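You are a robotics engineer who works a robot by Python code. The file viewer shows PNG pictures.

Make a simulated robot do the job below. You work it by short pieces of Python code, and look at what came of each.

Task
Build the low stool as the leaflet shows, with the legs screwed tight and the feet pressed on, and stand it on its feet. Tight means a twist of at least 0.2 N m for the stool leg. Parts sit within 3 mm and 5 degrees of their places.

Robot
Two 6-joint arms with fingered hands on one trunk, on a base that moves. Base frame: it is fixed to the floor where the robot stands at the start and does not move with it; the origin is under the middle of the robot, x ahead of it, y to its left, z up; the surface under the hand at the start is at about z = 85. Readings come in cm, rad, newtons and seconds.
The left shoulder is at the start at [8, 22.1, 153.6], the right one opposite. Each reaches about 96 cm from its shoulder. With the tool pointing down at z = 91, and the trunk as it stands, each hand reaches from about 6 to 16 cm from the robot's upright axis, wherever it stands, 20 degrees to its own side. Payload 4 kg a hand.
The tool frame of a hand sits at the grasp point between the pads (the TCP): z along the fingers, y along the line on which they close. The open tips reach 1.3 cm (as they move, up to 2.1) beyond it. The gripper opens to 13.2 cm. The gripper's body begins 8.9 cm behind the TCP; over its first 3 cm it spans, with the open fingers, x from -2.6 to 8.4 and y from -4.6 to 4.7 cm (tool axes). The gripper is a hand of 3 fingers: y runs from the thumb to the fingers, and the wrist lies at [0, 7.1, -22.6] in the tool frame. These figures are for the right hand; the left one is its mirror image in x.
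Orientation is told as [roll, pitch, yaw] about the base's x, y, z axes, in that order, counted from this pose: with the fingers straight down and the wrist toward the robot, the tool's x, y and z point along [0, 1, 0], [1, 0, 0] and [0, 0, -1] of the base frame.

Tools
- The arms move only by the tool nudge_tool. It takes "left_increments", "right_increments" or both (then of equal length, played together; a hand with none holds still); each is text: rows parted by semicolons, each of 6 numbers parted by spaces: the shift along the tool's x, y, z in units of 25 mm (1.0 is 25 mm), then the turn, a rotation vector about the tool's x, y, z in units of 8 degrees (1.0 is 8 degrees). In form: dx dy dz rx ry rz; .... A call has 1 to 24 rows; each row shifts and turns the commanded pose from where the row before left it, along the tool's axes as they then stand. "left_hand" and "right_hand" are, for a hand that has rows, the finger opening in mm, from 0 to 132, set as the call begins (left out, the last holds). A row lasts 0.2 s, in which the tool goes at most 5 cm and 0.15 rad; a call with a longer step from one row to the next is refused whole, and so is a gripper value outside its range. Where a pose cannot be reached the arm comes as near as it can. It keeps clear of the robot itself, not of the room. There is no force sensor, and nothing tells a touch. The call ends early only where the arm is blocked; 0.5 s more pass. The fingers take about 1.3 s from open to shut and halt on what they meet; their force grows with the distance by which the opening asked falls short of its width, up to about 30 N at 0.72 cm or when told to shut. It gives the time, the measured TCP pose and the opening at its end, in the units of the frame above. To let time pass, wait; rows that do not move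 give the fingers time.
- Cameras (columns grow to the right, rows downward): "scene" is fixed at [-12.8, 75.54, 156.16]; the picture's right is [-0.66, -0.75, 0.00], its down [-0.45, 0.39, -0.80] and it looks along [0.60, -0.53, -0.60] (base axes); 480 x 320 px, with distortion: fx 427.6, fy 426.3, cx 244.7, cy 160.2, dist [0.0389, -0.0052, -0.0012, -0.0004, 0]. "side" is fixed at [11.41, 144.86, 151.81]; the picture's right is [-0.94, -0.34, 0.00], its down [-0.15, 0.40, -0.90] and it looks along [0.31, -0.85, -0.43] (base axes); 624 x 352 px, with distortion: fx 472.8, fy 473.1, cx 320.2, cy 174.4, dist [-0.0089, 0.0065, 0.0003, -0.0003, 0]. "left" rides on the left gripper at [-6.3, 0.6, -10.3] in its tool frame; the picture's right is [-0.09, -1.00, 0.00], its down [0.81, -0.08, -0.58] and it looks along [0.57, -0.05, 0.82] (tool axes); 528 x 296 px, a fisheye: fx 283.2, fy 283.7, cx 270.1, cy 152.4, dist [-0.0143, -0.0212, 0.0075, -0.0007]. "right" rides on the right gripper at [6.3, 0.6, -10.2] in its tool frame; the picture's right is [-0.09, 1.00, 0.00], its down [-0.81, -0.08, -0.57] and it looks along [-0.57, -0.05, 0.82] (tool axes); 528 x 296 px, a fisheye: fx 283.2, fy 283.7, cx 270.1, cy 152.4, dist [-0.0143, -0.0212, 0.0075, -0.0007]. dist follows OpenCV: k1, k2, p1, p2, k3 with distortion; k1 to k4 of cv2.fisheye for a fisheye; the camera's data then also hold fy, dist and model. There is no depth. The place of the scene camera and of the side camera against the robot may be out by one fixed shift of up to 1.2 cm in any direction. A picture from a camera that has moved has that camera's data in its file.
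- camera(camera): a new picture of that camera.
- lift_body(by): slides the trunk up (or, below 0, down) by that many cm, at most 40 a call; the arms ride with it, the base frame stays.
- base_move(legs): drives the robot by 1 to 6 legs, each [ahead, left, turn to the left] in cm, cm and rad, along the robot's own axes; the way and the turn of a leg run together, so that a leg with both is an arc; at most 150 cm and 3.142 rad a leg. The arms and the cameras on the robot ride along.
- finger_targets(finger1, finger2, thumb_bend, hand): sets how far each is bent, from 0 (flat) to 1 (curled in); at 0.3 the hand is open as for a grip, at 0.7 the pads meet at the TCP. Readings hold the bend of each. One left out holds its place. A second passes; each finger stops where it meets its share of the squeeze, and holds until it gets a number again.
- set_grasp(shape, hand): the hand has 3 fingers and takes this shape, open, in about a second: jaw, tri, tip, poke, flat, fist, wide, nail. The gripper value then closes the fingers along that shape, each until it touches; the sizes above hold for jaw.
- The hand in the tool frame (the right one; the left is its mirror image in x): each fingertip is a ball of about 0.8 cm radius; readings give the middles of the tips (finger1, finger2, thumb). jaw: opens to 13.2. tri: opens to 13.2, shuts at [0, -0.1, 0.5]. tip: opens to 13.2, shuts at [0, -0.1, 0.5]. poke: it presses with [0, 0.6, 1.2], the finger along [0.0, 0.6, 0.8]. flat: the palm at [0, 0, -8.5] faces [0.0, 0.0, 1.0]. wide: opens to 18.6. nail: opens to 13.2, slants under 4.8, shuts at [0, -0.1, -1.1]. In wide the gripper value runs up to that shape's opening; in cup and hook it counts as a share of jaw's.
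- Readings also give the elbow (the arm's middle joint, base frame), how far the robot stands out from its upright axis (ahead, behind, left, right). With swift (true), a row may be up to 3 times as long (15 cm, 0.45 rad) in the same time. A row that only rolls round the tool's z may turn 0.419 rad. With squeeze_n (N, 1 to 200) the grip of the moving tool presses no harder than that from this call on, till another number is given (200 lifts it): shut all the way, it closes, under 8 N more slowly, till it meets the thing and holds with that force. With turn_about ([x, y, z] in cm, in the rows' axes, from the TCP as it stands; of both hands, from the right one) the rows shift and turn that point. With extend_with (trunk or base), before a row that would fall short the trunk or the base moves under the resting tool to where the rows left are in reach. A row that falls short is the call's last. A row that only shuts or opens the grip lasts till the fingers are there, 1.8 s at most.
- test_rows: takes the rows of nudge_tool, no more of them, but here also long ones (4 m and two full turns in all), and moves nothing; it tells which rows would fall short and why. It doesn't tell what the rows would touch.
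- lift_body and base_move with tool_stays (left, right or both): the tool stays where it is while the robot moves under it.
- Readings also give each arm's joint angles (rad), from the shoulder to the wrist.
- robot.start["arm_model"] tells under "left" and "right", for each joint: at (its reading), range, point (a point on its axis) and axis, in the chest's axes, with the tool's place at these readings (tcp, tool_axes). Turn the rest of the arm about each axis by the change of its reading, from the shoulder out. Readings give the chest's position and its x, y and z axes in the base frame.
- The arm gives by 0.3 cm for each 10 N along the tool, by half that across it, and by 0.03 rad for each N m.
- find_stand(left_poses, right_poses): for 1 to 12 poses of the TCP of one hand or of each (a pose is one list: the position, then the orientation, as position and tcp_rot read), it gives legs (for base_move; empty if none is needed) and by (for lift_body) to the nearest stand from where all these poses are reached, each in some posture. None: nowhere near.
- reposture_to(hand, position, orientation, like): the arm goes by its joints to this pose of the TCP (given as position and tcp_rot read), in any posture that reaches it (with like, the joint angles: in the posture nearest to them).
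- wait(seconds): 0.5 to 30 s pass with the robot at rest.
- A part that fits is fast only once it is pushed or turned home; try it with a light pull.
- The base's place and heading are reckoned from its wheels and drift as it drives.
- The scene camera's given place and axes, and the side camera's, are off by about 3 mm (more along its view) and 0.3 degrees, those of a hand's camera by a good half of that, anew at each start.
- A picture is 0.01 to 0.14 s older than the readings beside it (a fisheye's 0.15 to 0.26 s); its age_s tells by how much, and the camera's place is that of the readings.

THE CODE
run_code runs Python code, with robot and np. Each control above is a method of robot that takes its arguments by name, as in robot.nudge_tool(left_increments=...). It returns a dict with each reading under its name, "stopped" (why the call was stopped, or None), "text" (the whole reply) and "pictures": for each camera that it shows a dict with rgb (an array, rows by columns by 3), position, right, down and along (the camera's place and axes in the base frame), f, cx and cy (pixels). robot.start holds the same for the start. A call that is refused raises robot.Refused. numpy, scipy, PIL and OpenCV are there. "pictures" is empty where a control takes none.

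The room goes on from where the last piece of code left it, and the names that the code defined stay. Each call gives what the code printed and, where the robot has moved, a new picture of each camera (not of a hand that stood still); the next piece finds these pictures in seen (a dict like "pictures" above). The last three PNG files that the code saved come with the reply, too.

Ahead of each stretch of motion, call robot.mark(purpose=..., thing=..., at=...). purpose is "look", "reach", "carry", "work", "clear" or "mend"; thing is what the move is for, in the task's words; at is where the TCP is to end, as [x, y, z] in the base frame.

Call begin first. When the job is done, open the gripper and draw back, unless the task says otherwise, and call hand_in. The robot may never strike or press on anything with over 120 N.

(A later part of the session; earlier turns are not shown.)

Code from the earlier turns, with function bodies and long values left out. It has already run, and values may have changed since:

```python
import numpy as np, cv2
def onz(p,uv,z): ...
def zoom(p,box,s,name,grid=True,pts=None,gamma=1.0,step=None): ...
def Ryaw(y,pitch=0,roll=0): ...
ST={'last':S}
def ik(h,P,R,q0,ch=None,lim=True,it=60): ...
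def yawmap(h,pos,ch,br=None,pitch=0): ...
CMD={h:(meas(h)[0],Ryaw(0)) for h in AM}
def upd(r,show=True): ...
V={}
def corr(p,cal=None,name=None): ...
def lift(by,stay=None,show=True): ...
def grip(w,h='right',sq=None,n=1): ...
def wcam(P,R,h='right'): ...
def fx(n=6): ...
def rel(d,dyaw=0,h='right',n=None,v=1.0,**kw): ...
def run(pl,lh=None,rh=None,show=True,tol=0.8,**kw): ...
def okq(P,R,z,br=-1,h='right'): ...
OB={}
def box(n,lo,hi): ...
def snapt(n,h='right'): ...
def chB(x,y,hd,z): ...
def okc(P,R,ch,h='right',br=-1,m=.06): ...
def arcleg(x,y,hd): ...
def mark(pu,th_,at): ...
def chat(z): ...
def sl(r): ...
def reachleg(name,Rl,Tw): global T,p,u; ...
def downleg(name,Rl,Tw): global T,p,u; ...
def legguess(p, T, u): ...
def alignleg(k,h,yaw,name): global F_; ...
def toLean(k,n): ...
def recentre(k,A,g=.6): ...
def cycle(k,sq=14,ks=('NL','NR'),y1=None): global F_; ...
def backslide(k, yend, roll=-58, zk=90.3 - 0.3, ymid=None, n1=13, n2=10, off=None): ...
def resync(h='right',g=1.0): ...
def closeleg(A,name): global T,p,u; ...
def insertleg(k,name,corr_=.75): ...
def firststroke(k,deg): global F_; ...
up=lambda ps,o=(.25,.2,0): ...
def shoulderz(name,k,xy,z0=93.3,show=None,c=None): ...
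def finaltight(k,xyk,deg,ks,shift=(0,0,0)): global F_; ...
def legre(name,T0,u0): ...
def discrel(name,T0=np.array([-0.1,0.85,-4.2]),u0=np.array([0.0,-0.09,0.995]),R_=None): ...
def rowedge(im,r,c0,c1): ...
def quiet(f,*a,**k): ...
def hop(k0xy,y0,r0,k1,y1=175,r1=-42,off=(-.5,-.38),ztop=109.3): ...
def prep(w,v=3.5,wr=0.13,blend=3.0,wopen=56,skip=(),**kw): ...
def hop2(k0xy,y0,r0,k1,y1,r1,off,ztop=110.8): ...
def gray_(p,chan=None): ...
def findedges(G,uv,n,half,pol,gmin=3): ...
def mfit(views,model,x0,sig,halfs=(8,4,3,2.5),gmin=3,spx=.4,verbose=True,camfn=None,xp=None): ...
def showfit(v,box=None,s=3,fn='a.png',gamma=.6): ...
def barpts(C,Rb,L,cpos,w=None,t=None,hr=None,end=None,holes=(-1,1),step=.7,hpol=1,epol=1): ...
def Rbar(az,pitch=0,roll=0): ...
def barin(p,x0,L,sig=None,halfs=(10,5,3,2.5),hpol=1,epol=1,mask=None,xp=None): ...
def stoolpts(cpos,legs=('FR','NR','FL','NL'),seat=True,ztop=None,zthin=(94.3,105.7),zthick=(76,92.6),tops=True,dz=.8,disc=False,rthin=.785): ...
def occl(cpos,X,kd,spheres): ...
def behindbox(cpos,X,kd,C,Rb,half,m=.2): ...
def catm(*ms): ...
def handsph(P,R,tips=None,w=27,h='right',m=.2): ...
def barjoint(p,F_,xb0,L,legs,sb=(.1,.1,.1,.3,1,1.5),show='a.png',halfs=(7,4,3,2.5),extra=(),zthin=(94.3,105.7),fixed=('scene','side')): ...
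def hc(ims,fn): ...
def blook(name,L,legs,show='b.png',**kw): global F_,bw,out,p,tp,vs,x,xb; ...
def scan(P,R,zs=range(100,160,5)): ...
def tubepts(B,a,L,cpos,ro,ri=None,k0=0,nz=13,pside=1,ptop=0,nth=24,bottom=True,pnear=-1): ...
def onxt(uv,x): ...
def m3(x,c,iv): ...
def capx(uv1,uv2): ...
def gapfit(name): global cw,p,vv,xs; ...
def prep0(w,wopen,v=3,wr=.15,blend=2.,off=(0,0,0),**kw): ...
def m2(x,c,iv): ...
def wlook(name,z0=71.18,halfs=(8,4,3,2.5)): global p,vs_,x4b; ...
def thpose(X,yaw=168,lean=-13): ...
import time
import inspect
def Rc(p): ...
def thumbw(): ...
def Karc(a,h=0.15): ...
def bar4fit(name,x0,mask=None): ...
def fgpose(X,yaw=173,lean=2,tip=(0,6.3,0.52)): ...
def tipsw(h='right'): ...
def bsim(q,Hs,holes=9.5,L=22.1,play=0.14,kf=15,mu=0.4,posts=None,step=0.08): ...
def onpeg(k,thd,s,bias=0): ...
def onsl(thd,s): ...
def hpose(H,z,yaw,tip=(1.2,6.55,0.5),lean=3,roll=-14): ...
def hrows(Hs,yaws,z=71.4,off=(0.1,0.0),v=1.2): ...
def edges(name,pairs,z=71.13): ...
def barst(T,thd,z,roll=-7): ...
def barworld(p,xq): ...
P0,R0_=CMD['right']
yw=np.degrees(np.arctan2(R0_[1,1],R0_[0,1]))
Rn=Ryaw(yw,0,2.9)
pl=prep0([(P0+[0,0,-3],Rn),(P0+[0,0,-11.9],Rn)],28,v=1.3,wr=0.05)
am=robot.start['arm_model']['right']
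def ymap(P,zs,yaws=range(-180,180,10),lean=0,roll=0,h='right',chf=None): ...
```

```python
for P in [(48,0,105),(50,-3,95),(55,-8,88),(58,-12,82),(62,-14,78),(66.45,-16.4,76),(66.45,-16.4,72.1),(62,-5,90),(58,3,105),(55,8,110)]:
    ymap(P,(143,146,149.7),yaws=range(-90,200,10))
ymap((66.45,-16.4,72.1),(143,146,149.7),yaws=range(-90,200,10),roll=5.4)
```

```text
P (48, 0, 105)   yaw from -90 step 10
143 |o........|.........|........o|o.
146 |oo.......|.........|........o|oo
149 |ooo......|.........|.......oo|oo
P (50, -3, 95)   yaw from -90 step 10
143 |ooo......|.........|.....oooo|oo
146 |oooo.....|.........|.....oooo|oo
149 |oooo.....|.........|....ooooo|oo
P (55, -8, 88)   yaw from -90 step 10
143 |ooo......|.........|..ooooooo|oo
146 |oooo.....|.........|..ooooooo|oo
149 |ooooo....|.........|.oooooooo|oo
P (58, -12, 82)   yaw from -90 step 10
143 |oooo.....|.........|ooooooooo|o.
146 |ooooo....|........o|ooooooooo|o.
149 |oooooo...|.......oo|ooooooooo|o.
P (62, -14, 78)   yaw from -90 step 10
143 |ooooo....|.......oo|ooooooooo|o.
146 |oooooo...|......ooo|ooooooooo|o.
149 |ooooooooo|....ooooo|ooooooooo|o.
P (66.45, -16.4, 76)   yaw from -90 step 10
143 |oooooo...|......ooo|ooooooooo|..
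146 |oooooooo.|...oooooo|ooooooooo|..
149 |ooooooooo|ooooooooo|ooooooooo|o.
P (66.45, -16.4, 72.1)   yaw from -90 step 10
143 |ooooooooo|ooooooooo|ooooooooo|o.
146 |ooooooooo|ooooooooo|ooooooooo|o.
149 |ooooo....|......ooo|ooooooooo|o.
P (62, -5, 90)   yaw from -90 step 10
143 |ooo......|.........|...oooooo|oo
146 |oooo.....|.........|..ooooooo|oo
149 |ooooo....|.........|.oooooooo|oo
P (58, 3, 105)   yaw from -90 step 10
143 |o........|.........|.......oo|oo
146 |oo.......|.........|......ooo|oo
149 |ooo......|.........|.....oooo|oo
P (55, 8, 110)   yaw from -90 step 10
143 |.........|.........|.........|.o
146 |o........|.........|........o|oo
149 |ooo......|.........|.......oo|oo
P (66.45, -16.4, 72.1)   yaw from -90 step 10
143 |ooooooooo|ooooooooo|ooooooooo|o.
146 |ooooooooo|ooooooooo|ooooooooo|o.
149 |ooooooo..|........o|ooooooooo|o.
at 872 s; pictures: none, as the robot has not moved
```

```python
P0,R0_=CMD['right']
w=[(P0+[0,0,8],Ryaw(179.4,0,2)),(P0+[0,0,15.0],Ryaw(179,0,0)),(np.array([48,8,108.5]),Ryaw(168)),(np.array([52,-2,98]),Ryaw(140)),(np.array([57,-9,87]),Ryaw(110)),(np.array([62,-13.5,79.5]),Ryaw(72)),(np.array([65.6,-15.8,76.6]),Ryaw(35)),(np.array([66.45,-16.2,75.8]),Ryaw(-1.1,0,5.4))]
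pl=prep0(w,44,v=4.2,wr=0.2,blend=3)
for P,R in pl: print(P.round(1),round(np.degrees(np.arctan2(R[1,1],R[0,1]))),end='; ')
```

```text
rows 27
clear: [('BN', (0.31, 0, (0.0, -3.1, 0.4))), ('TNR', (1.07, 0, (6.9, 0.6, -11.2))), ('b2', (1.72, 80, (-1.2, 3.1, 0.5)))]
right n 27 min margin 0.08 maxstep 0.16 bad [] qend [ 0.467  0.445  0.     0.636  0.118 -1.778  0.015]
 arm: [('TNL', (5.5, 0))]
[46.3 24.8 95.7] 180; [46.3 24.8 98.3] 180; [ 46.3  24.8 101.8] 179; [ 46.3  24.8 105.9] 179; [ 46.5  22.7 108.9] 178; [ 46.9  18.7 108.8] 175; [ 47.3  14.6 108.7] 172; [ 47.7  10.6 108.6] 170; [ 48.5   6.9 107.2] 165; [ 49.6   4.1 104.4] 157; [ 50.7   1.4 101.5] 149; [51.8 -1.3 98.7] 142; [53.1 -3.6 95.5] 133; [54.6 -5.6 92.3] 125; [56.  -7.7 89.1] 116; [57.6 -9.5 86.1] 105; [ 59.1 -10.9  83.9] 94; [ 60.5 -12.2  81.7] 83; [ 62.  -13.4  79.7] 72; [ 63.1 -14.2  78.6] 61; [ 64.2 -14.9  77.7] 50; [ 65.2 -15.6  76.9] 39; [ 65.8 -15.9  76.4] 27; [ 66.  -16.   76.2] 17; [ 66.2 -16.1  76. ] 8; [ 66.4 -16.2  75.9] 2; [ 66.4 -16.2  75.8] -1;
at 872 s; pictures: none, as the robot has not moved
```

```python
pl=prep0(w,44,v=4.9,wr=0.235,blend=3)
if len(pl)<=24:
    mark('reach','first short bar',[66.45,-16.4,72.1])
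    r=run({'right':pl},swift=True,rh=40)
    snapt('s1');p=V['s1'];P,R=p['tcp']
    x0=R.T@(np.array([66.45,-16.38,72.0])-P)
    out=barin(p,[x0[0],x0[1],x0[2],0,0,0],15.0,sig=(0.7,0.7,0.5,3,4,6),halfs=(12,6,3,2.5));xq=out[0]
    showfit(out[1],(132,0,452,296),3,'a.png');Cs,ds_=barworld(p,xq)
```

```text
rows 24
clear: [('BN', (0.31, 0, (0.0, -3.1, 0.4))), ('TNR', (1.07, 0, (6.9, 0.6, -11.2))), ('b2', (1.72, 71, (-1.2, 3.1, 0.5)))]
right n 24 min margin 0.08 maxstep 0.19 bad [] qend [ 0.467  0.445  0.     0.636  0.118 -1.778  0.015]
 arm: [('TNL', (5.5, 0))]
right [ 66.424 -16.399  75.84 ] [ 5.157  0.115 -1.225] err [-0.026 -0.199  0.04 ] [-0.241  0.12  -0.125] w 4.01 chestz 150.03 t 878.3
x [-0.383  0.336  3.787  0.259 -0.832  0.623] 
 sd [0.052 0.005 0.036 0.048 0.361 1.113] 
 [{0: (31, -0.02, 0.12), 1: (31, 0.01, 0.17), 3: (5, 0.75, 0.75), 6: (9, -0.05, 0.11), 7: (9, 0.12, 0.14)}]
C [ 66.75 -16.45  72.03] th -179.02 slope -5.99
at 878 s; pictures: scene, right, side, a.png
```

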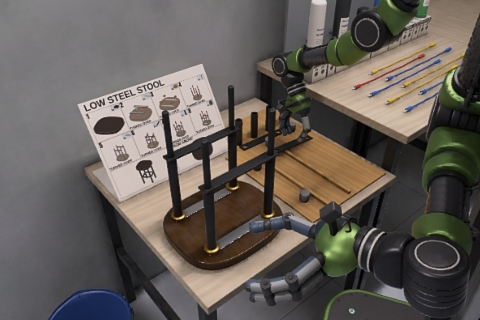

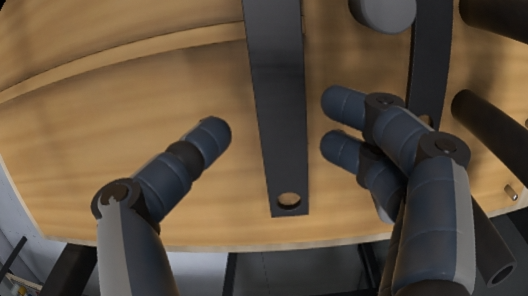

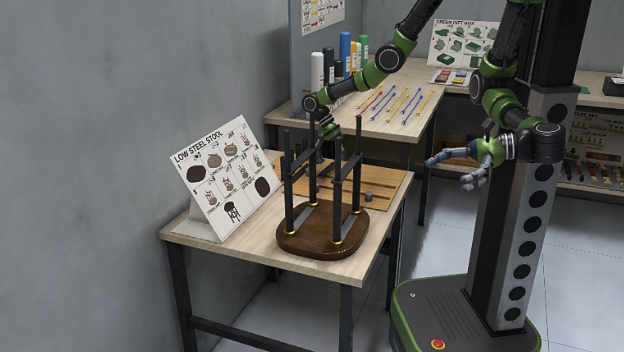

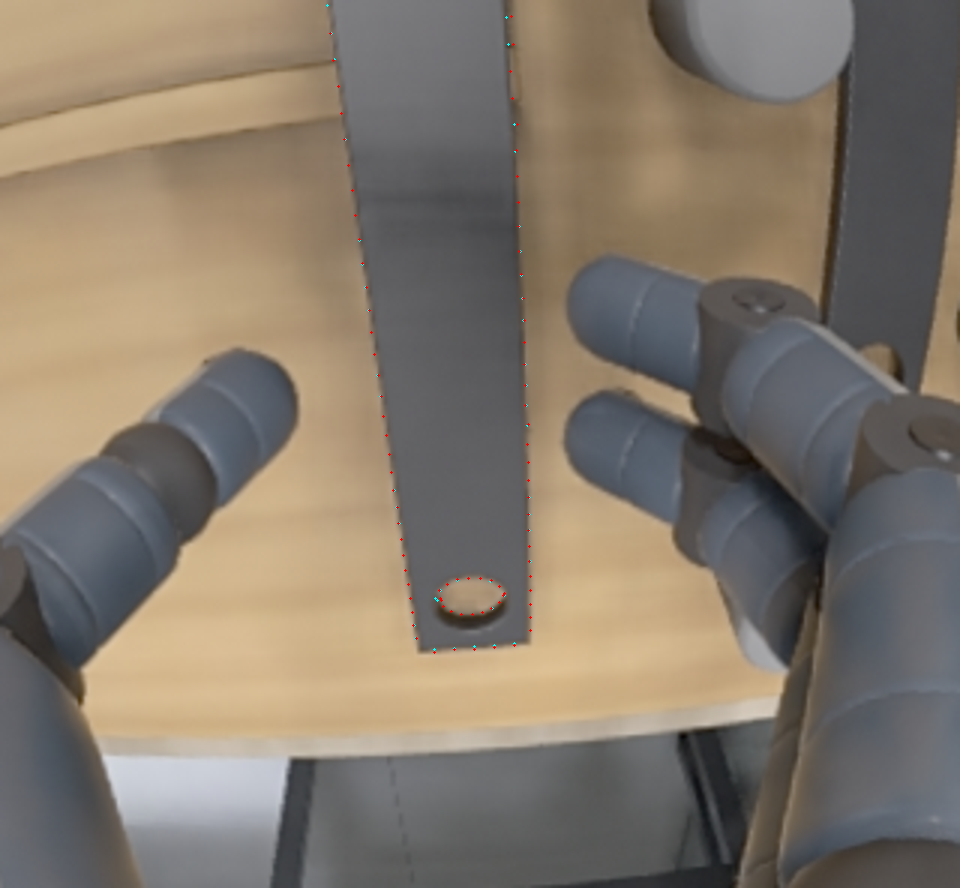

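```python
P0,R0_=CMD['right']
r=run({'right':[(P0+[0.33,-0.08,-0.3],Ryaw(-0.9,0,5.9))]},show=False)
lift(-3.35,show=False)
snapt('s2');p=V['s2'];P,R=p['tcp'];print(P)
x0=R.T@(Cs-P)
out=barin(p,[x0[0],x0[1],x0[2],0,0,0],15.0,sig=(0.4,0.4,0.4,2,3,4),halfs=(7,4,2.5));xq=out[0]
showfit(out[1],(132,0,452,296),3,'a.png');barworld(p,xq)
```

```text
[ 66.714 -16.318  72.27 ]
x [-0.156 -0.07   0.296  0.137 -0.4    0.284] 
 sd [0.048 0.004 0.023 0.039 0.24  0.98 ] 
 [{0: (32, -0.01, 0.09), 1: (30, -0.03, 0.16), 3: (5, 1.09, 1.09), 6: (7, -0.04, 0.09), 7: (7, 0.12, 0.14)}]
C [ 66.64 -16.44  71.96] th -178.99 slope -5.96
at 880 s; pictures: scene, right, left, side, a.png
```

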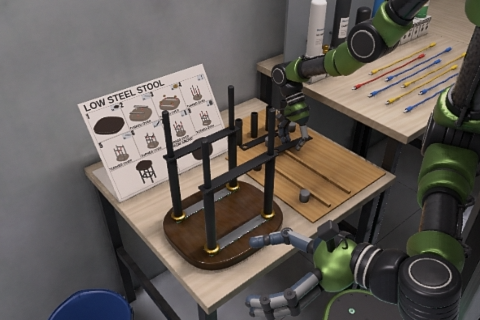

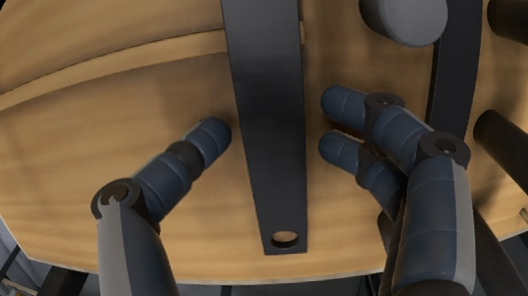

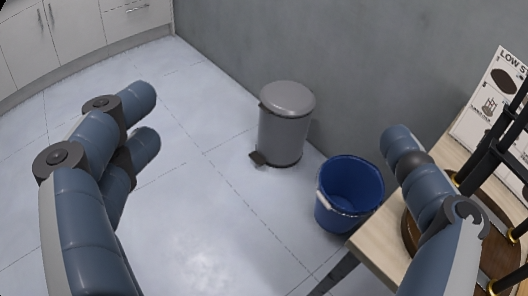

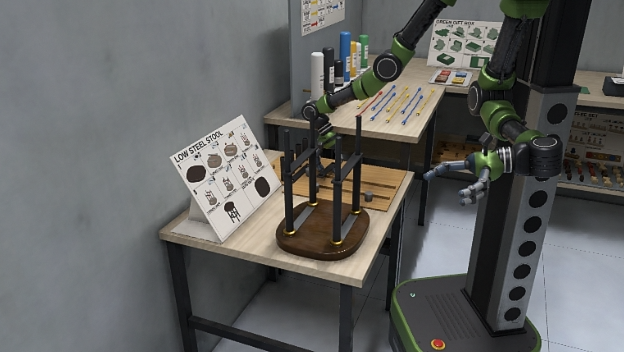

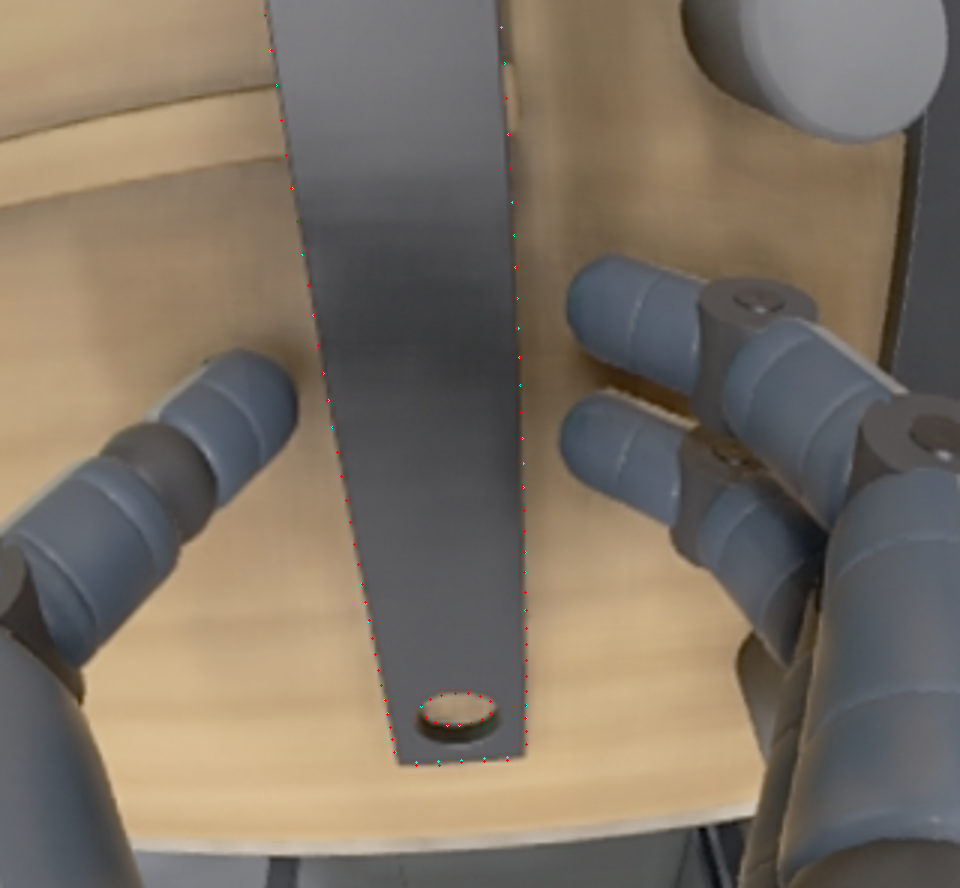

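```python
P0,R0_=CMD['right']
r=run({'right':[(P0+[0,-0.15,-0.12],R0_)]},show=False)
grip(0,'right',sq=20)
OB.pop('b2',None)
mark('carry','first short bar',[53.8,33.4,96.5])
P0,R0_=CMD['right']
r=run({'right':[(P0+[0,0,0.7],Ryaw(-0.9,0,5.5)),(P0+[0,0,1.8],Ryaw(-2,0,3)),(P0+[-0.2,0.1,2.8],Ryaw(-6,0,0))]})
snapt('s3');p=V['s3']
out=barin(p,[0.0,0.05,0.2,0,0,0],15.0,sig=(0.3,0.3,0.4,2,3,4),halfs=(7,4,2.5));xb=out[0].copy()
showfit(out[1],(132,0,452,296),3,'a.png');barworld(p,xb)
tgt=np.array([53.75,33.45,108.0])
w=[(np.array([64.8,-14.8,77.5]),Ryaw(-30)),(np.array([62,-11.5,83]),Ryaw(-58)),(np.array([58.5,-6,95]),Ryaw(-78)),(np.array([56,3,108.5]),Ryaw(-90)),(np.array([54.5,14,109.8]),Ryaw(-90.5)),(tgt+[0,-2,1.8],Ryaw(-90.5)),(tgt,Ryaw(-90.5))]
pl=prep0(w,28,v=3.6,wr=0.14)
```

```text
right [ 66.804 -16.498  72.43 ] [ 5.672 -0.516 -0.939] err [ 0.024 -0.068  0.4  ] [-0.236 -0.512 -0.04 ] w 2.79 chestz 146.78 t 881.3
tips [[1.16, 2.26, 0.53], [-1.25, 2.54, 0.48], [0.02, -2.21, 0.42]] bend [0.62, 0.59, 0.63]
right [ 66.394 -16.459  74.95 ] [-0.286 -0.057 -6.153] err [-0.186 -0.129  0.12 ] [-0.291 -0.027 -0.153] w 2.61 chestz 146.76 t 882.5
x [-0.187  0.192  0.462  1.198 -3.618 -3.363] 
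 sd [0.052 0.006 0.03  0.045 0.267 1.067] 
 [{0: (27, -0.05, 0.1), 1: (17, -0.07, 0.19), 3: (1, 1.25, 1.25), 6: (7, -0.17, 0.17), 7: (7, -0.16, 0.16)}]
C [ 66.57 -16.67  74.49] th -175.05 slope -3.33
rows 26
clear: []
right n 26 min margin 0.07 maxstep 0.18 bad [] qend [-0.521  0.566  0.     1.512  0.332 -1.459  2.684]
 arm: []
at 882 s; pictures: scene, right, side, a.png
```

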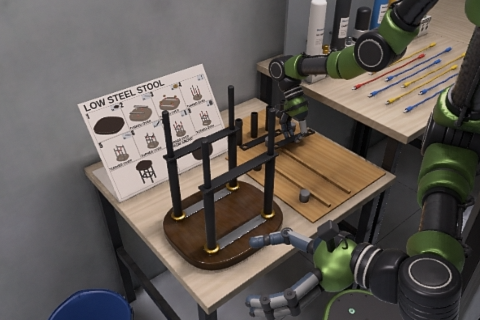

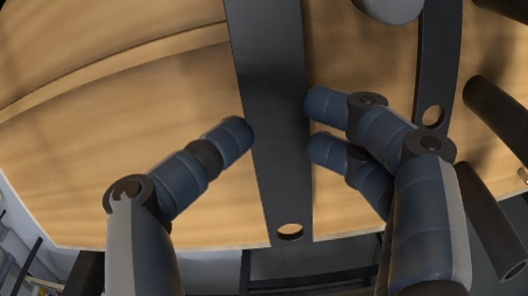

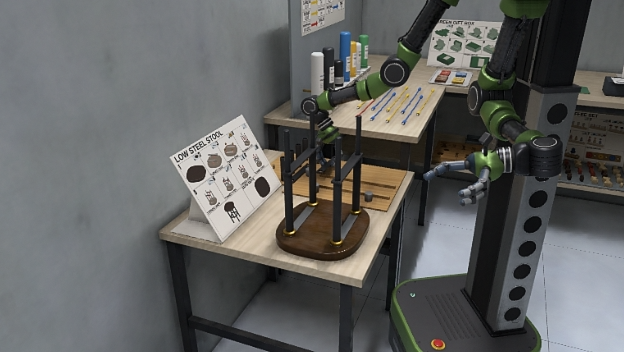

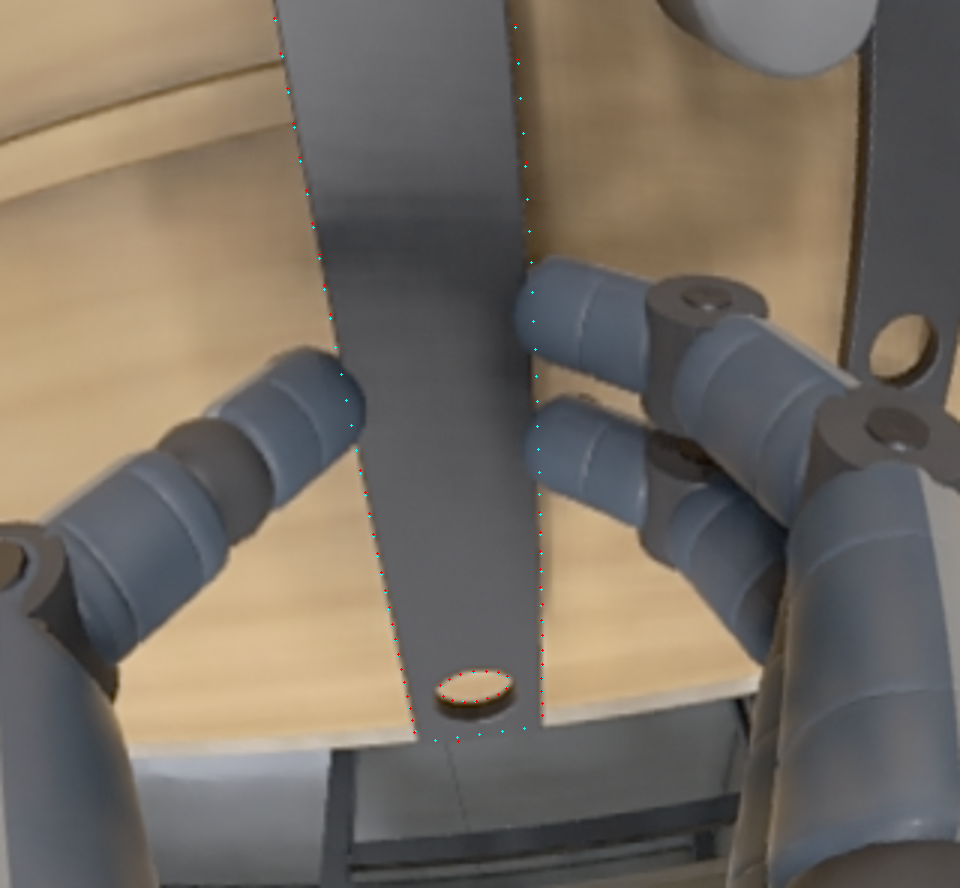

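```python
def barnow(nm,L,x0,show=True):
    snapt(nm);p=V[nm]
    out=quiet(barin,p,list(x0),L,sig=(0.3,0.3,0.4,2,3,4),halfs=(7,4,2.5)) if False else barin(p,list(x0),L,sig=(0.3,0.3,0.4,2,3,4),halfs=(7,4,2.5))
    if show: showfit(out[1],(132,0,452,296),3,'a.png')
    return out[0].copy()
x1=barnow('s4',15.0,xb,False)
upd(robot.wait(seconds=2))
x2=barnow('s5',15.0,x1)
print(ST['last']['right_fingertips'])
```

```text
x [-0.197  0.191  0.46   1.21  -3.695 -3.714] 
 sd [0.052 0.006 0.029 0.043 0.259 1.087] 
 [{0: (27, -0.05, 0.11), 1: (20, -0.08, 0.2), 3: (1, 1.35, 1.35), 6: (7, -0.2, 0.2), 7: (7, -0.18, 0.18)}]
left [ 16.8    46.072 103.2  ] [-76.146  -0.286 137.545] err [ 0.07 -0.08 -0.27] [ 0.201  0.05  -0.058] w 9.94 chestz 146.76 t 884.5
right [ 66.414 -16.459  74.92 ] [-0.286 -0.057 -6.153] err [-0.166 -0.129  0.09 ] [-0.291 -0.027 -0.153] w 2.6 chestz 146.76 t 884.5
x [-0.204  0.166  0.59   1.406 -2.709 -3.409] 
 sd [0.05  0.008 0.044 0.073 0.383 1.032] 
 [{0: (27, -0.02, 0.08), 1: (18, -0.04, 0.12), 6: (7, -0.06, 0.06), 7: (7, -0.1, 0.11)}]
[[1.21, 1.98, 0.41], [-1.14, 2.13, 0.46], [0.01, -1.85, 0.31]]
at 884 s; pictures: scene, side, a.png
```

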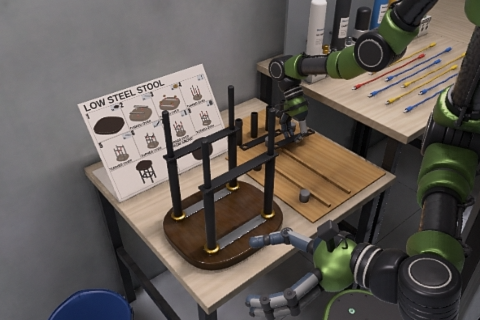

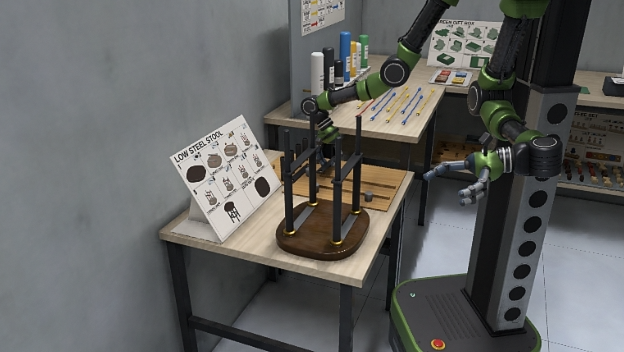

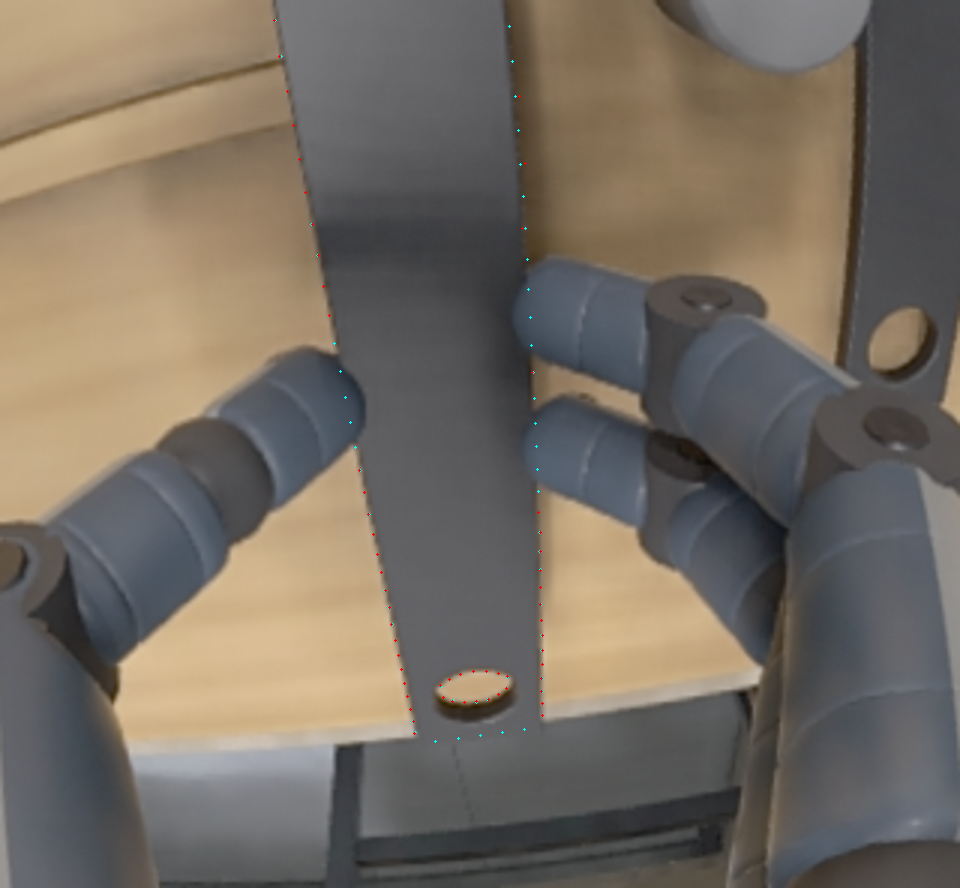

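```python
xb=x1.copy()
tgt=np.array([53.75,33.6,108.2])
w=[(np.array([64.8,-14.8,77.5]),Ryaw(-30,0,-1)),(np.array([62,-11.5,83]),Ryaw(-58,0,-2)),(np.array([58.5,-6,95]),Ryaw(-78,0,-3)),(np.array([56,3,108.8]),Ryaw(-90,0,-3)),(np.array([54.5,14,110.0]),Ryaw(-91,0,-3)),(tgt+[0,-2,1.8],Ryaw(-91.9,0,-3)),(tgt,Ryaw(-91.9,0,-3))]
pl=prep0(w,28,v=3.95,wr=0.145)
if len(pl)<=24:
    r=run({'right':pl})
    time.sleep(0.6)
    out=blook('s6',15.0,['FL','NL'])
```

```text
rows 24
clear: []
right n 24 min margin 0.07 maxstep 0.20 bad [] qend [-0.507  0.583  0.     1.487  0.362 -1.466  2.72 ]
 arm: []
right [ 53.973  33.549 108.23 ] [ -2.865  -0.229 -92.039] err [ 0.223 -0.051  0.03 ] [-0.234 -0.127 -0.139] w 0.0 chestz 146.69 t 890.6
bar in tool [-0.45  0.6   0.35  2.05 -3.12  2.23] true-read [ 0.48  0.34  0.54  0.4  -0.17  0.28] sd [0.06 0.06 0.07 0.06 0.05 0.19] fx [-0.3  -0.07 -0.25 -0.01]
hole underside - leg top {'FL': [-0.26, -0.4, 1.7], 'NL': [-0.26, -0.53, 1.59]} bar pitch -0.4 roll 2.0
at 891 s; pictures: scene, right, side, b.png
```

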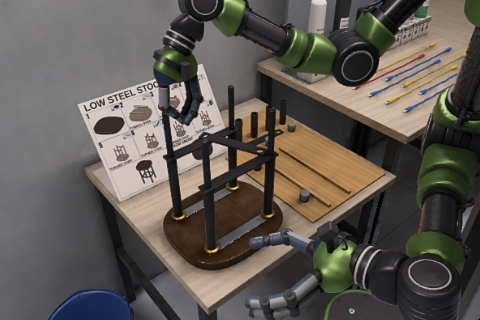

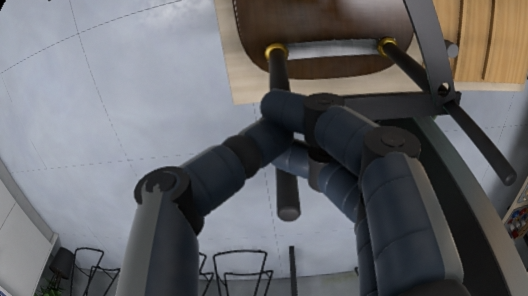

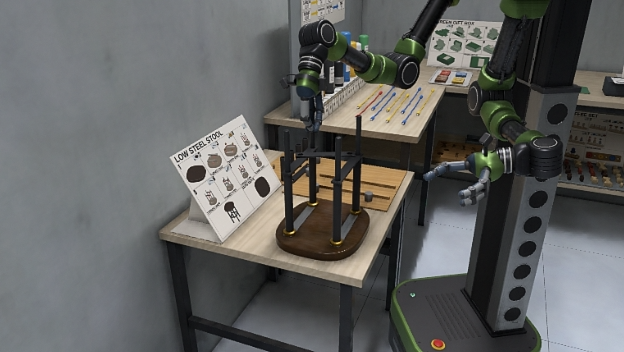

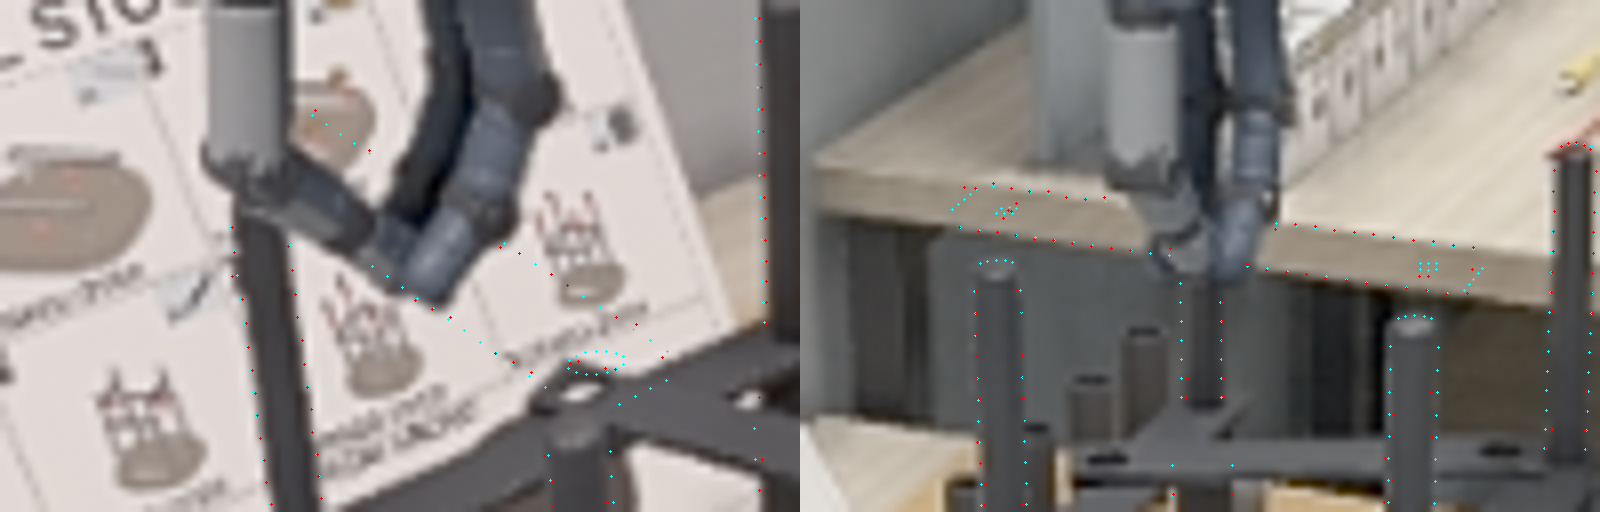

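```python
zoom(seen['scene'],(150,90,310,270),6,'a.png',grid=False,gamma=0.6)
zoom(seen['side'],(265,100,385,260),7,'b.png',grid=False,gamma=0.6)
zoom(V['s6'],(230,0,528,220),4,'c.png',grid=False,gamma=0.6)
```

```text
at 891 s; pictures: a.png, b.png, c.png
```

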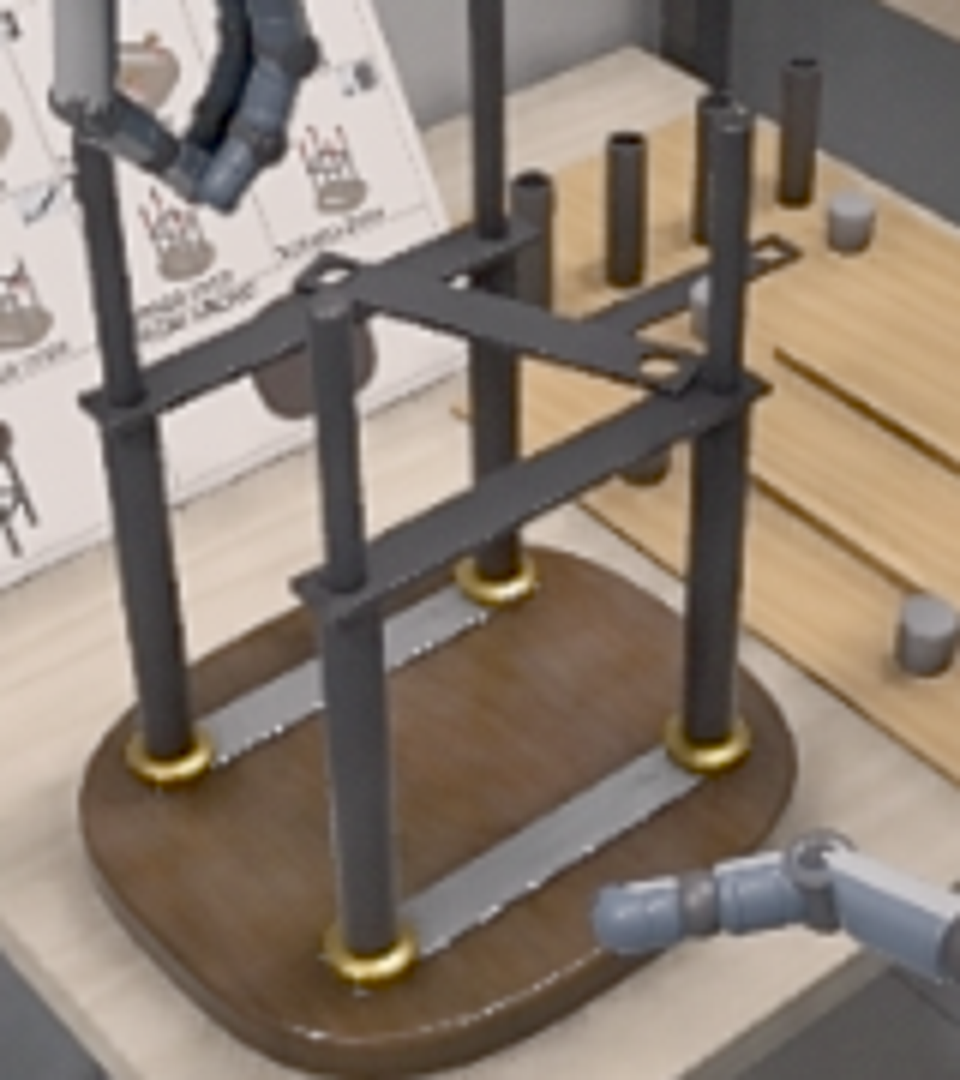

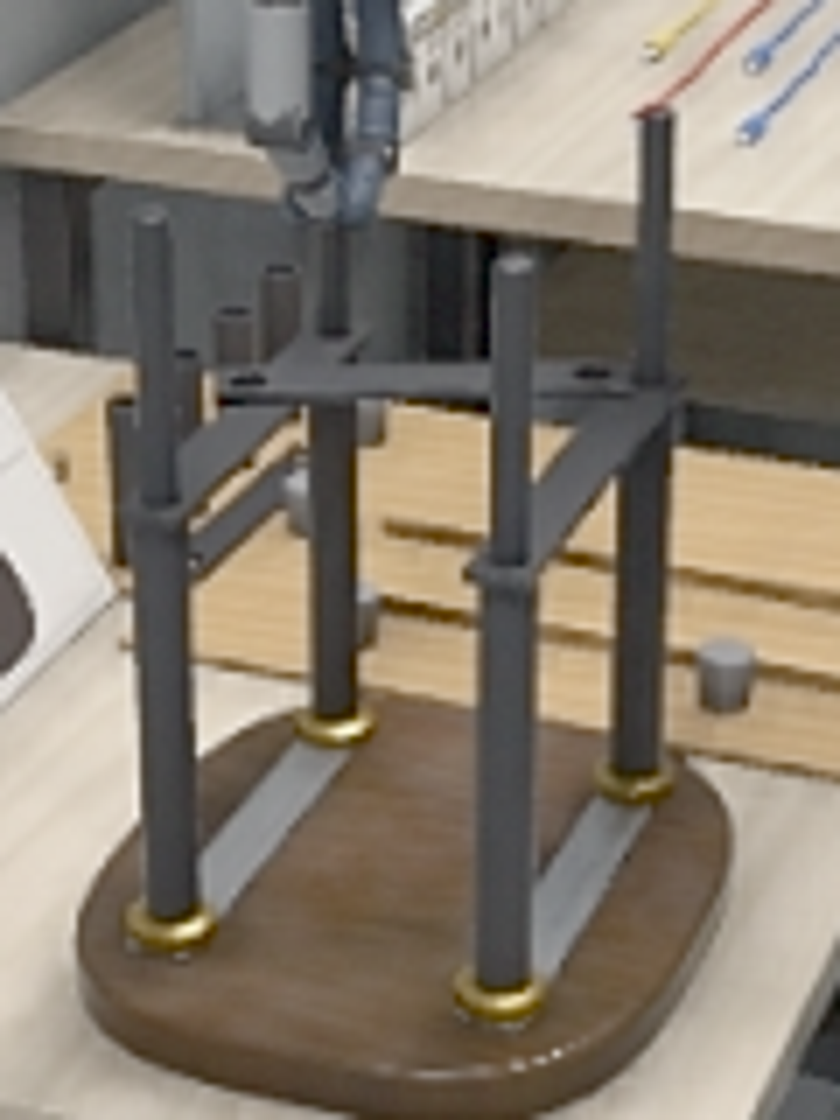

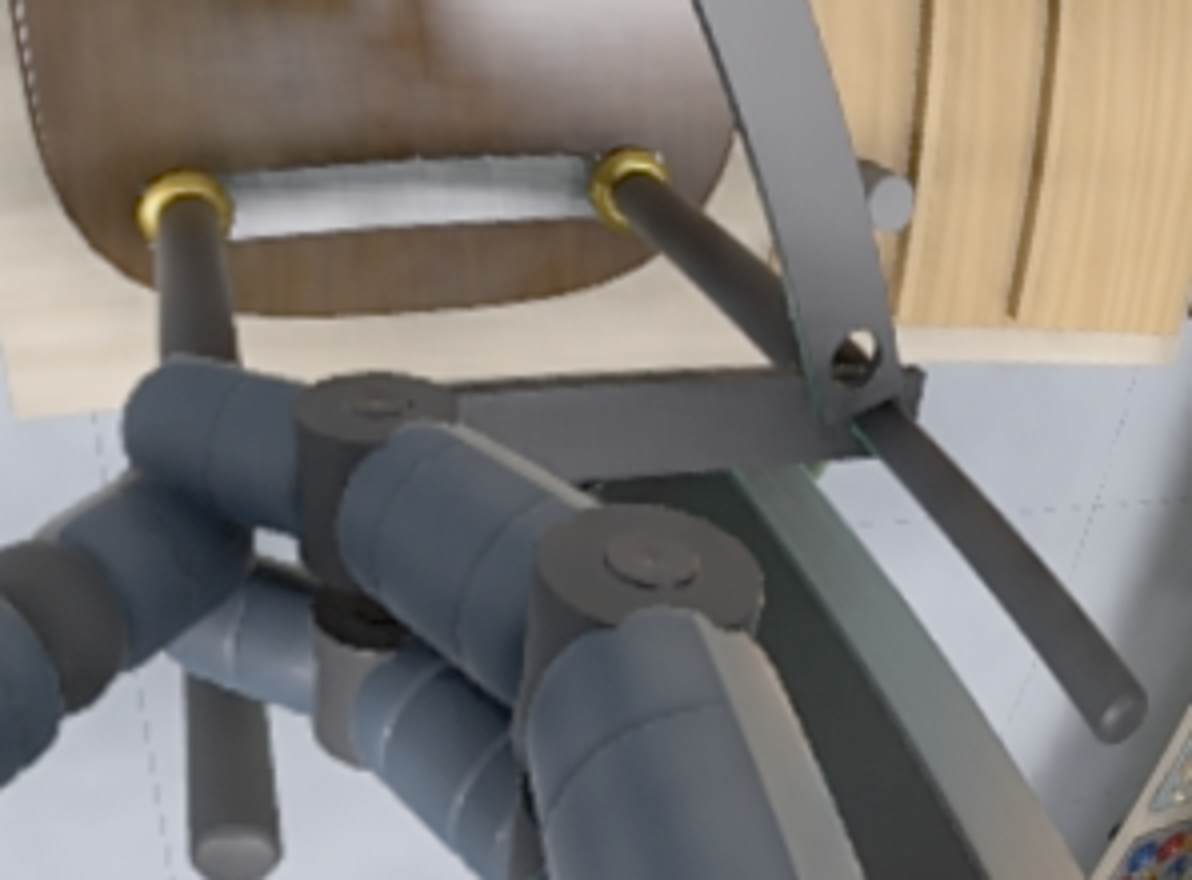

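```python
p=V['s6'];cw=wcam(*p['tcp'],'right')
h1=onz(cw,np.array((230+855/4,356/4)),94.4);print('near hole (hand cam)',h1.round(2))
e1=[onz(cw,np.array((230+u/4,v/4)),94.4) for u,v in [(697,5),(775,200),(822,400)]]
e2=[onz(cw,np.array((230+u/4,v/4)),94.4) for u,v in [(810,5),(868,200),(897,390)]]
print(np.round(e1,2),np.round(e2,2))
for e in (e1,e2): d=e[0]-e[-1];print(np.degrees(np.arctan2(d[1],d[0])))
print('leg tops',onz(cw,np.array((230+1120/4,713/4)),106.35).round(2),onz(cw,np.array((230+235/4,850/4)),106.35).round(2))
ps=seen['scene'];pd=seen['side']
try:
    F_=fx('s6');print(type(F_),F_.keys() if isinstance(F_,dict) else len(F_))
except Exception as e: print(e)
for k,uv in [('far',(150+337/6,90+272/6)),('near',(150+657/6,90+368/6))]:
    print(k,onz(corr(dict(ps,cam='scene')),np.array(uv),94.4).round(2))
for k,uv in [('far',(265+248/7,100+381/7)),('near',(265+592/7,100+372/7))]:
    print(k,onz(corr(dict(pd,cam='side')),np.array(uv),94.4).round(2))
```

```text
near hole (hand cam) [48.24 15.75 94.4 ]
[[57.33 21.27 94.4 ]
 [52.6  18.92 94.4 ]
 [46.94 16.62 94.4 ]] [[57.54 18.22 94.4 ]
 [52.66 16.06 94.4 ]
 [47.14 14.02 94.4 ]]
24.152521564845202
22.00954501796739
leg tops [ 46.17  14.46 106.35] [ 46.46  33.38 106.35]
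'str' object cannot be interpreted as an integer
far [62.36 21.89 94.4 ]
near [48.21 16.36 94.4 ]
far [62.25 21.95 94.4 ]
near [48.51 15.74 94.4 ]
at 891 s; pictures: none, as the robot has not moved
```

```python
Cs=np.array([55.15,18.7,94.4])
w=[(np.array([54.6,23,103]),Ryaw(-74)),(Cs+[0,0,5],Ryaw(-67)),(Cs+[0,0,2.6],Ryaw(-67))]
pl=prep0(w,44,v=2.8,wr=0.12)
mark('mend','first short bar (grip it again where it fell)',list(Cs+[0,0,0.1]))
r=run({'right':pl},rh=44)
snapt('s7');p=V['s7'];P,R=p['tcp'];x0=R.T@(Cs-P)
out=barin(p,[x0[0],x0[1],x0[2],0,0,0],15.0,sig=(0.7,0.7,0.5,3,3,4),halfs=(12,6,3,2.5));xq=out[0]
showfit(out[1],(132,0,452,296),3,'a.png');Cs2,ds_=barworld(p,xq)
```

```text
rows 9
clear: [('TFR', (1.57, 23, (1.2, 5.0, -4.6)))]
right n 9 min margin 0.33 maxstep 0.09 bad [] qend [-0.282  0.245  0.     1.678  0.637 -1.603  2.094]
 arm: [('TFR', (4.6, 8))]
right [55.222 18.562 96.92 ] [  0.     -0.172 -67.173] err [ 0.072 -0.138 -0.08 ] [-0.158 -0.067 -0.173] w 4.37 chestz 146.69 t 893.0
x [-0.26  -0.442  2.544  0.791  2.448 -5.74 ] 
 sd [0.106 0.008 0.042 0.085 0.566 1.932] 
 [{0: (15, 0.0, 0.17), 1: (25, -0.04, 0.38), 3: (1, 0.82, 0.82), 6: (4, -1.21, 1.21), 7: (5, -0.05, 0.1)}]
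C [54.81 18.86 94.37] th -113.61 slope 2.45
at 893 s; pictures: scene, right, side, a.png
```

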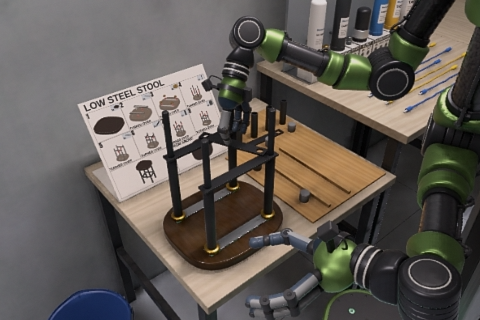

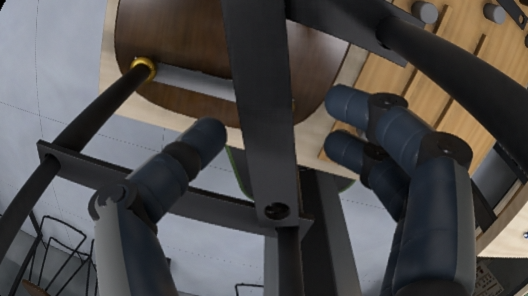

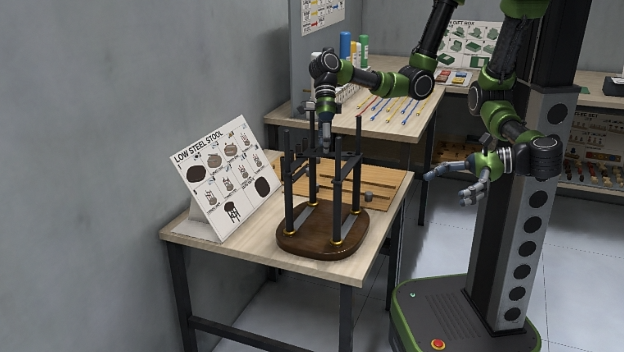

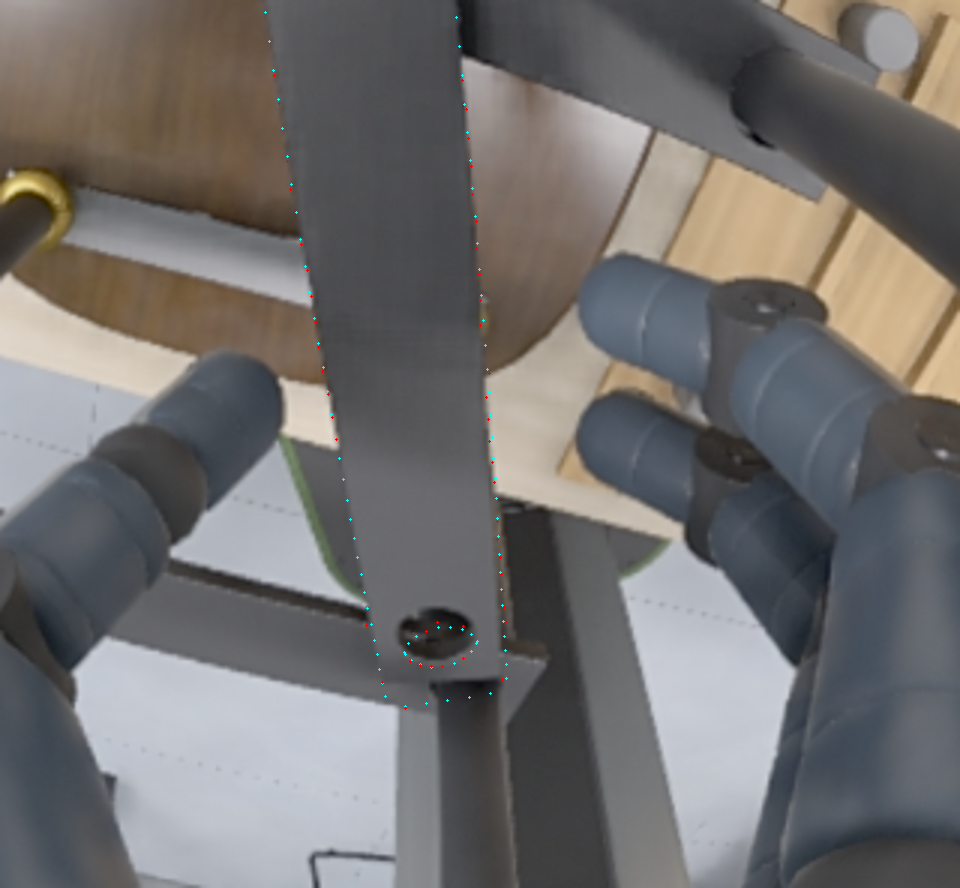

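```python
cw=wcam(P,R,'right')
def tl(uv,z): return (R.T@(onz(cw,np.array([132+uv[0]/3,uv[1]/3]),z)-P)).round(2)
for z in (94.3,94.45):
    print(z,'hole',tl((436,634),z),'L',tl((267,12),z),tl((312,300),z),tl((369,610),z),'R',tl((457,15),z),tl((481,300),z),tl((499,600),z),'end',tl((470,680),z))
out=barin(p,[0.3,-0.42,2.5,0.6,0,0],15.0,sig=(0.2,0.3,0.3,2,0.5,0.7),halfs=(5,3,2.5),hpol=-1,xp=[0.3,-0.42,2.5,0.6,0,0]);xq=out[0]
showfit(out[1],(132,0,452,296),3,'a.png');Cs2,ds_=barworld(p,xq)
```

```text
94.3 hole [-7.6  -0.33  2.62] L [ 5.47 -1.8   2.61] [ 0.6  -1.78  2.61] [-6.7  -1.72  2.61] R [5.1  0.99 2.62] [0.33 1.04 2.62] [-6.67  1.1   2.62] end [-9.3   0.35  2.62]
94.45 hole [-7.44 -0.32  2.47] L [ 5.48 -1.77  2.46] [ 0.67 -1.75  2.46] [-6.55 -1.69  2.46] R [5.11 0.98 2.47] [0.4  1.03 2.47] [-6.52  1.1   2.47] end [-9.11  0.36  2.47]
x [ 0.048 -0.476  2.596  0.359  0.025 -0.005] 
 sd [0.066 0.005 0.04  0.088 0.385 0.648] 
 [{0: (14, -0.03, 0.13), 1: (23, 0.11, 0.36), 3: (1, 0.79, 0.79), 6: (8, 0.22, 0.22), 7: (7, 0.71, 0.72)}]
C [55.09 19.01 94.32] th -113.19 slope 0.03
at 893 s; pictures: a.png
```

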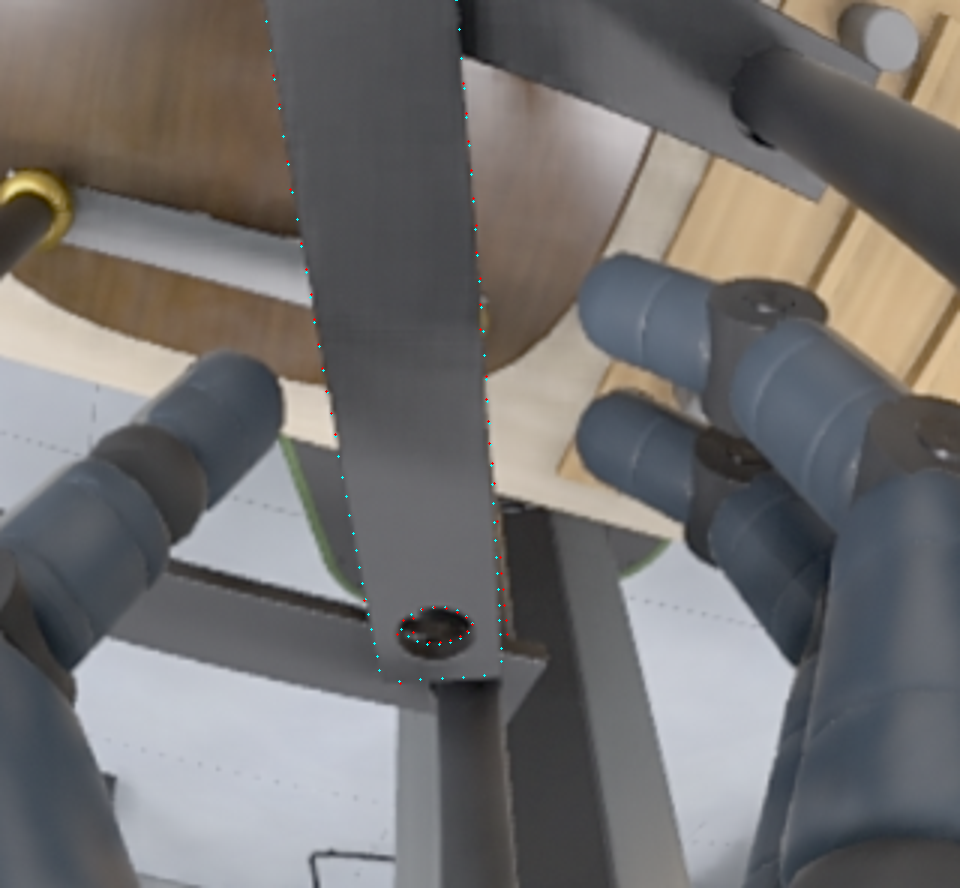

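```python
P0,R0_=CMD['right']
D=R@np.array([-0.12,-0.45,2.55]);Rn=Ryaw(-66.6)
r=run({'right':[(P0+D*[0.8,0.8,0.35],Rn),(P0+D*[1,1,0.8],Rn),(P0+D,Rn)]})
snapt('s8');p=V['s8'];P,R=p['tcp']
out=barin(p,[0.05,0,0.1,0,0,0],15.0,sig=(0.3,0.3,0.4,2,0.5,0.7),halfs=(6,3,2.5),hpol=-1,xp=[0.05,0,0.1,0,0,0]);xq=out[0]
showfit(out[1],(132,0,452,296),3,'a.png');Cs2,ds_=barworld(p,xq)
```

```text
right [54.991 18.852 94.36 ] [ -0.057  -0.057 -66.657] err [ 0.124 -0.21  -0.089] [-0.075  0.03  -0.057] w 4.37 chestz 146.69 t 894.0
x [ 0.018 -0.079  0.011 -0.221 -0.268 -0.211] 
 sd [0.066 0.004 0.028 0.07  0.316 0.624] 
 [{0: (20, 0.02, 0.19), 1: (16, 0.06, 0.17), 3: (1, 0.88, 0.88), 6: (7, 0.04, 0.06), 7: (4, 0.58, 0.58)}]
C [54.98 18.93 94.35] th -113.12 slope -0.21
at 894 s; pictures: scene, right, side, a.png
```

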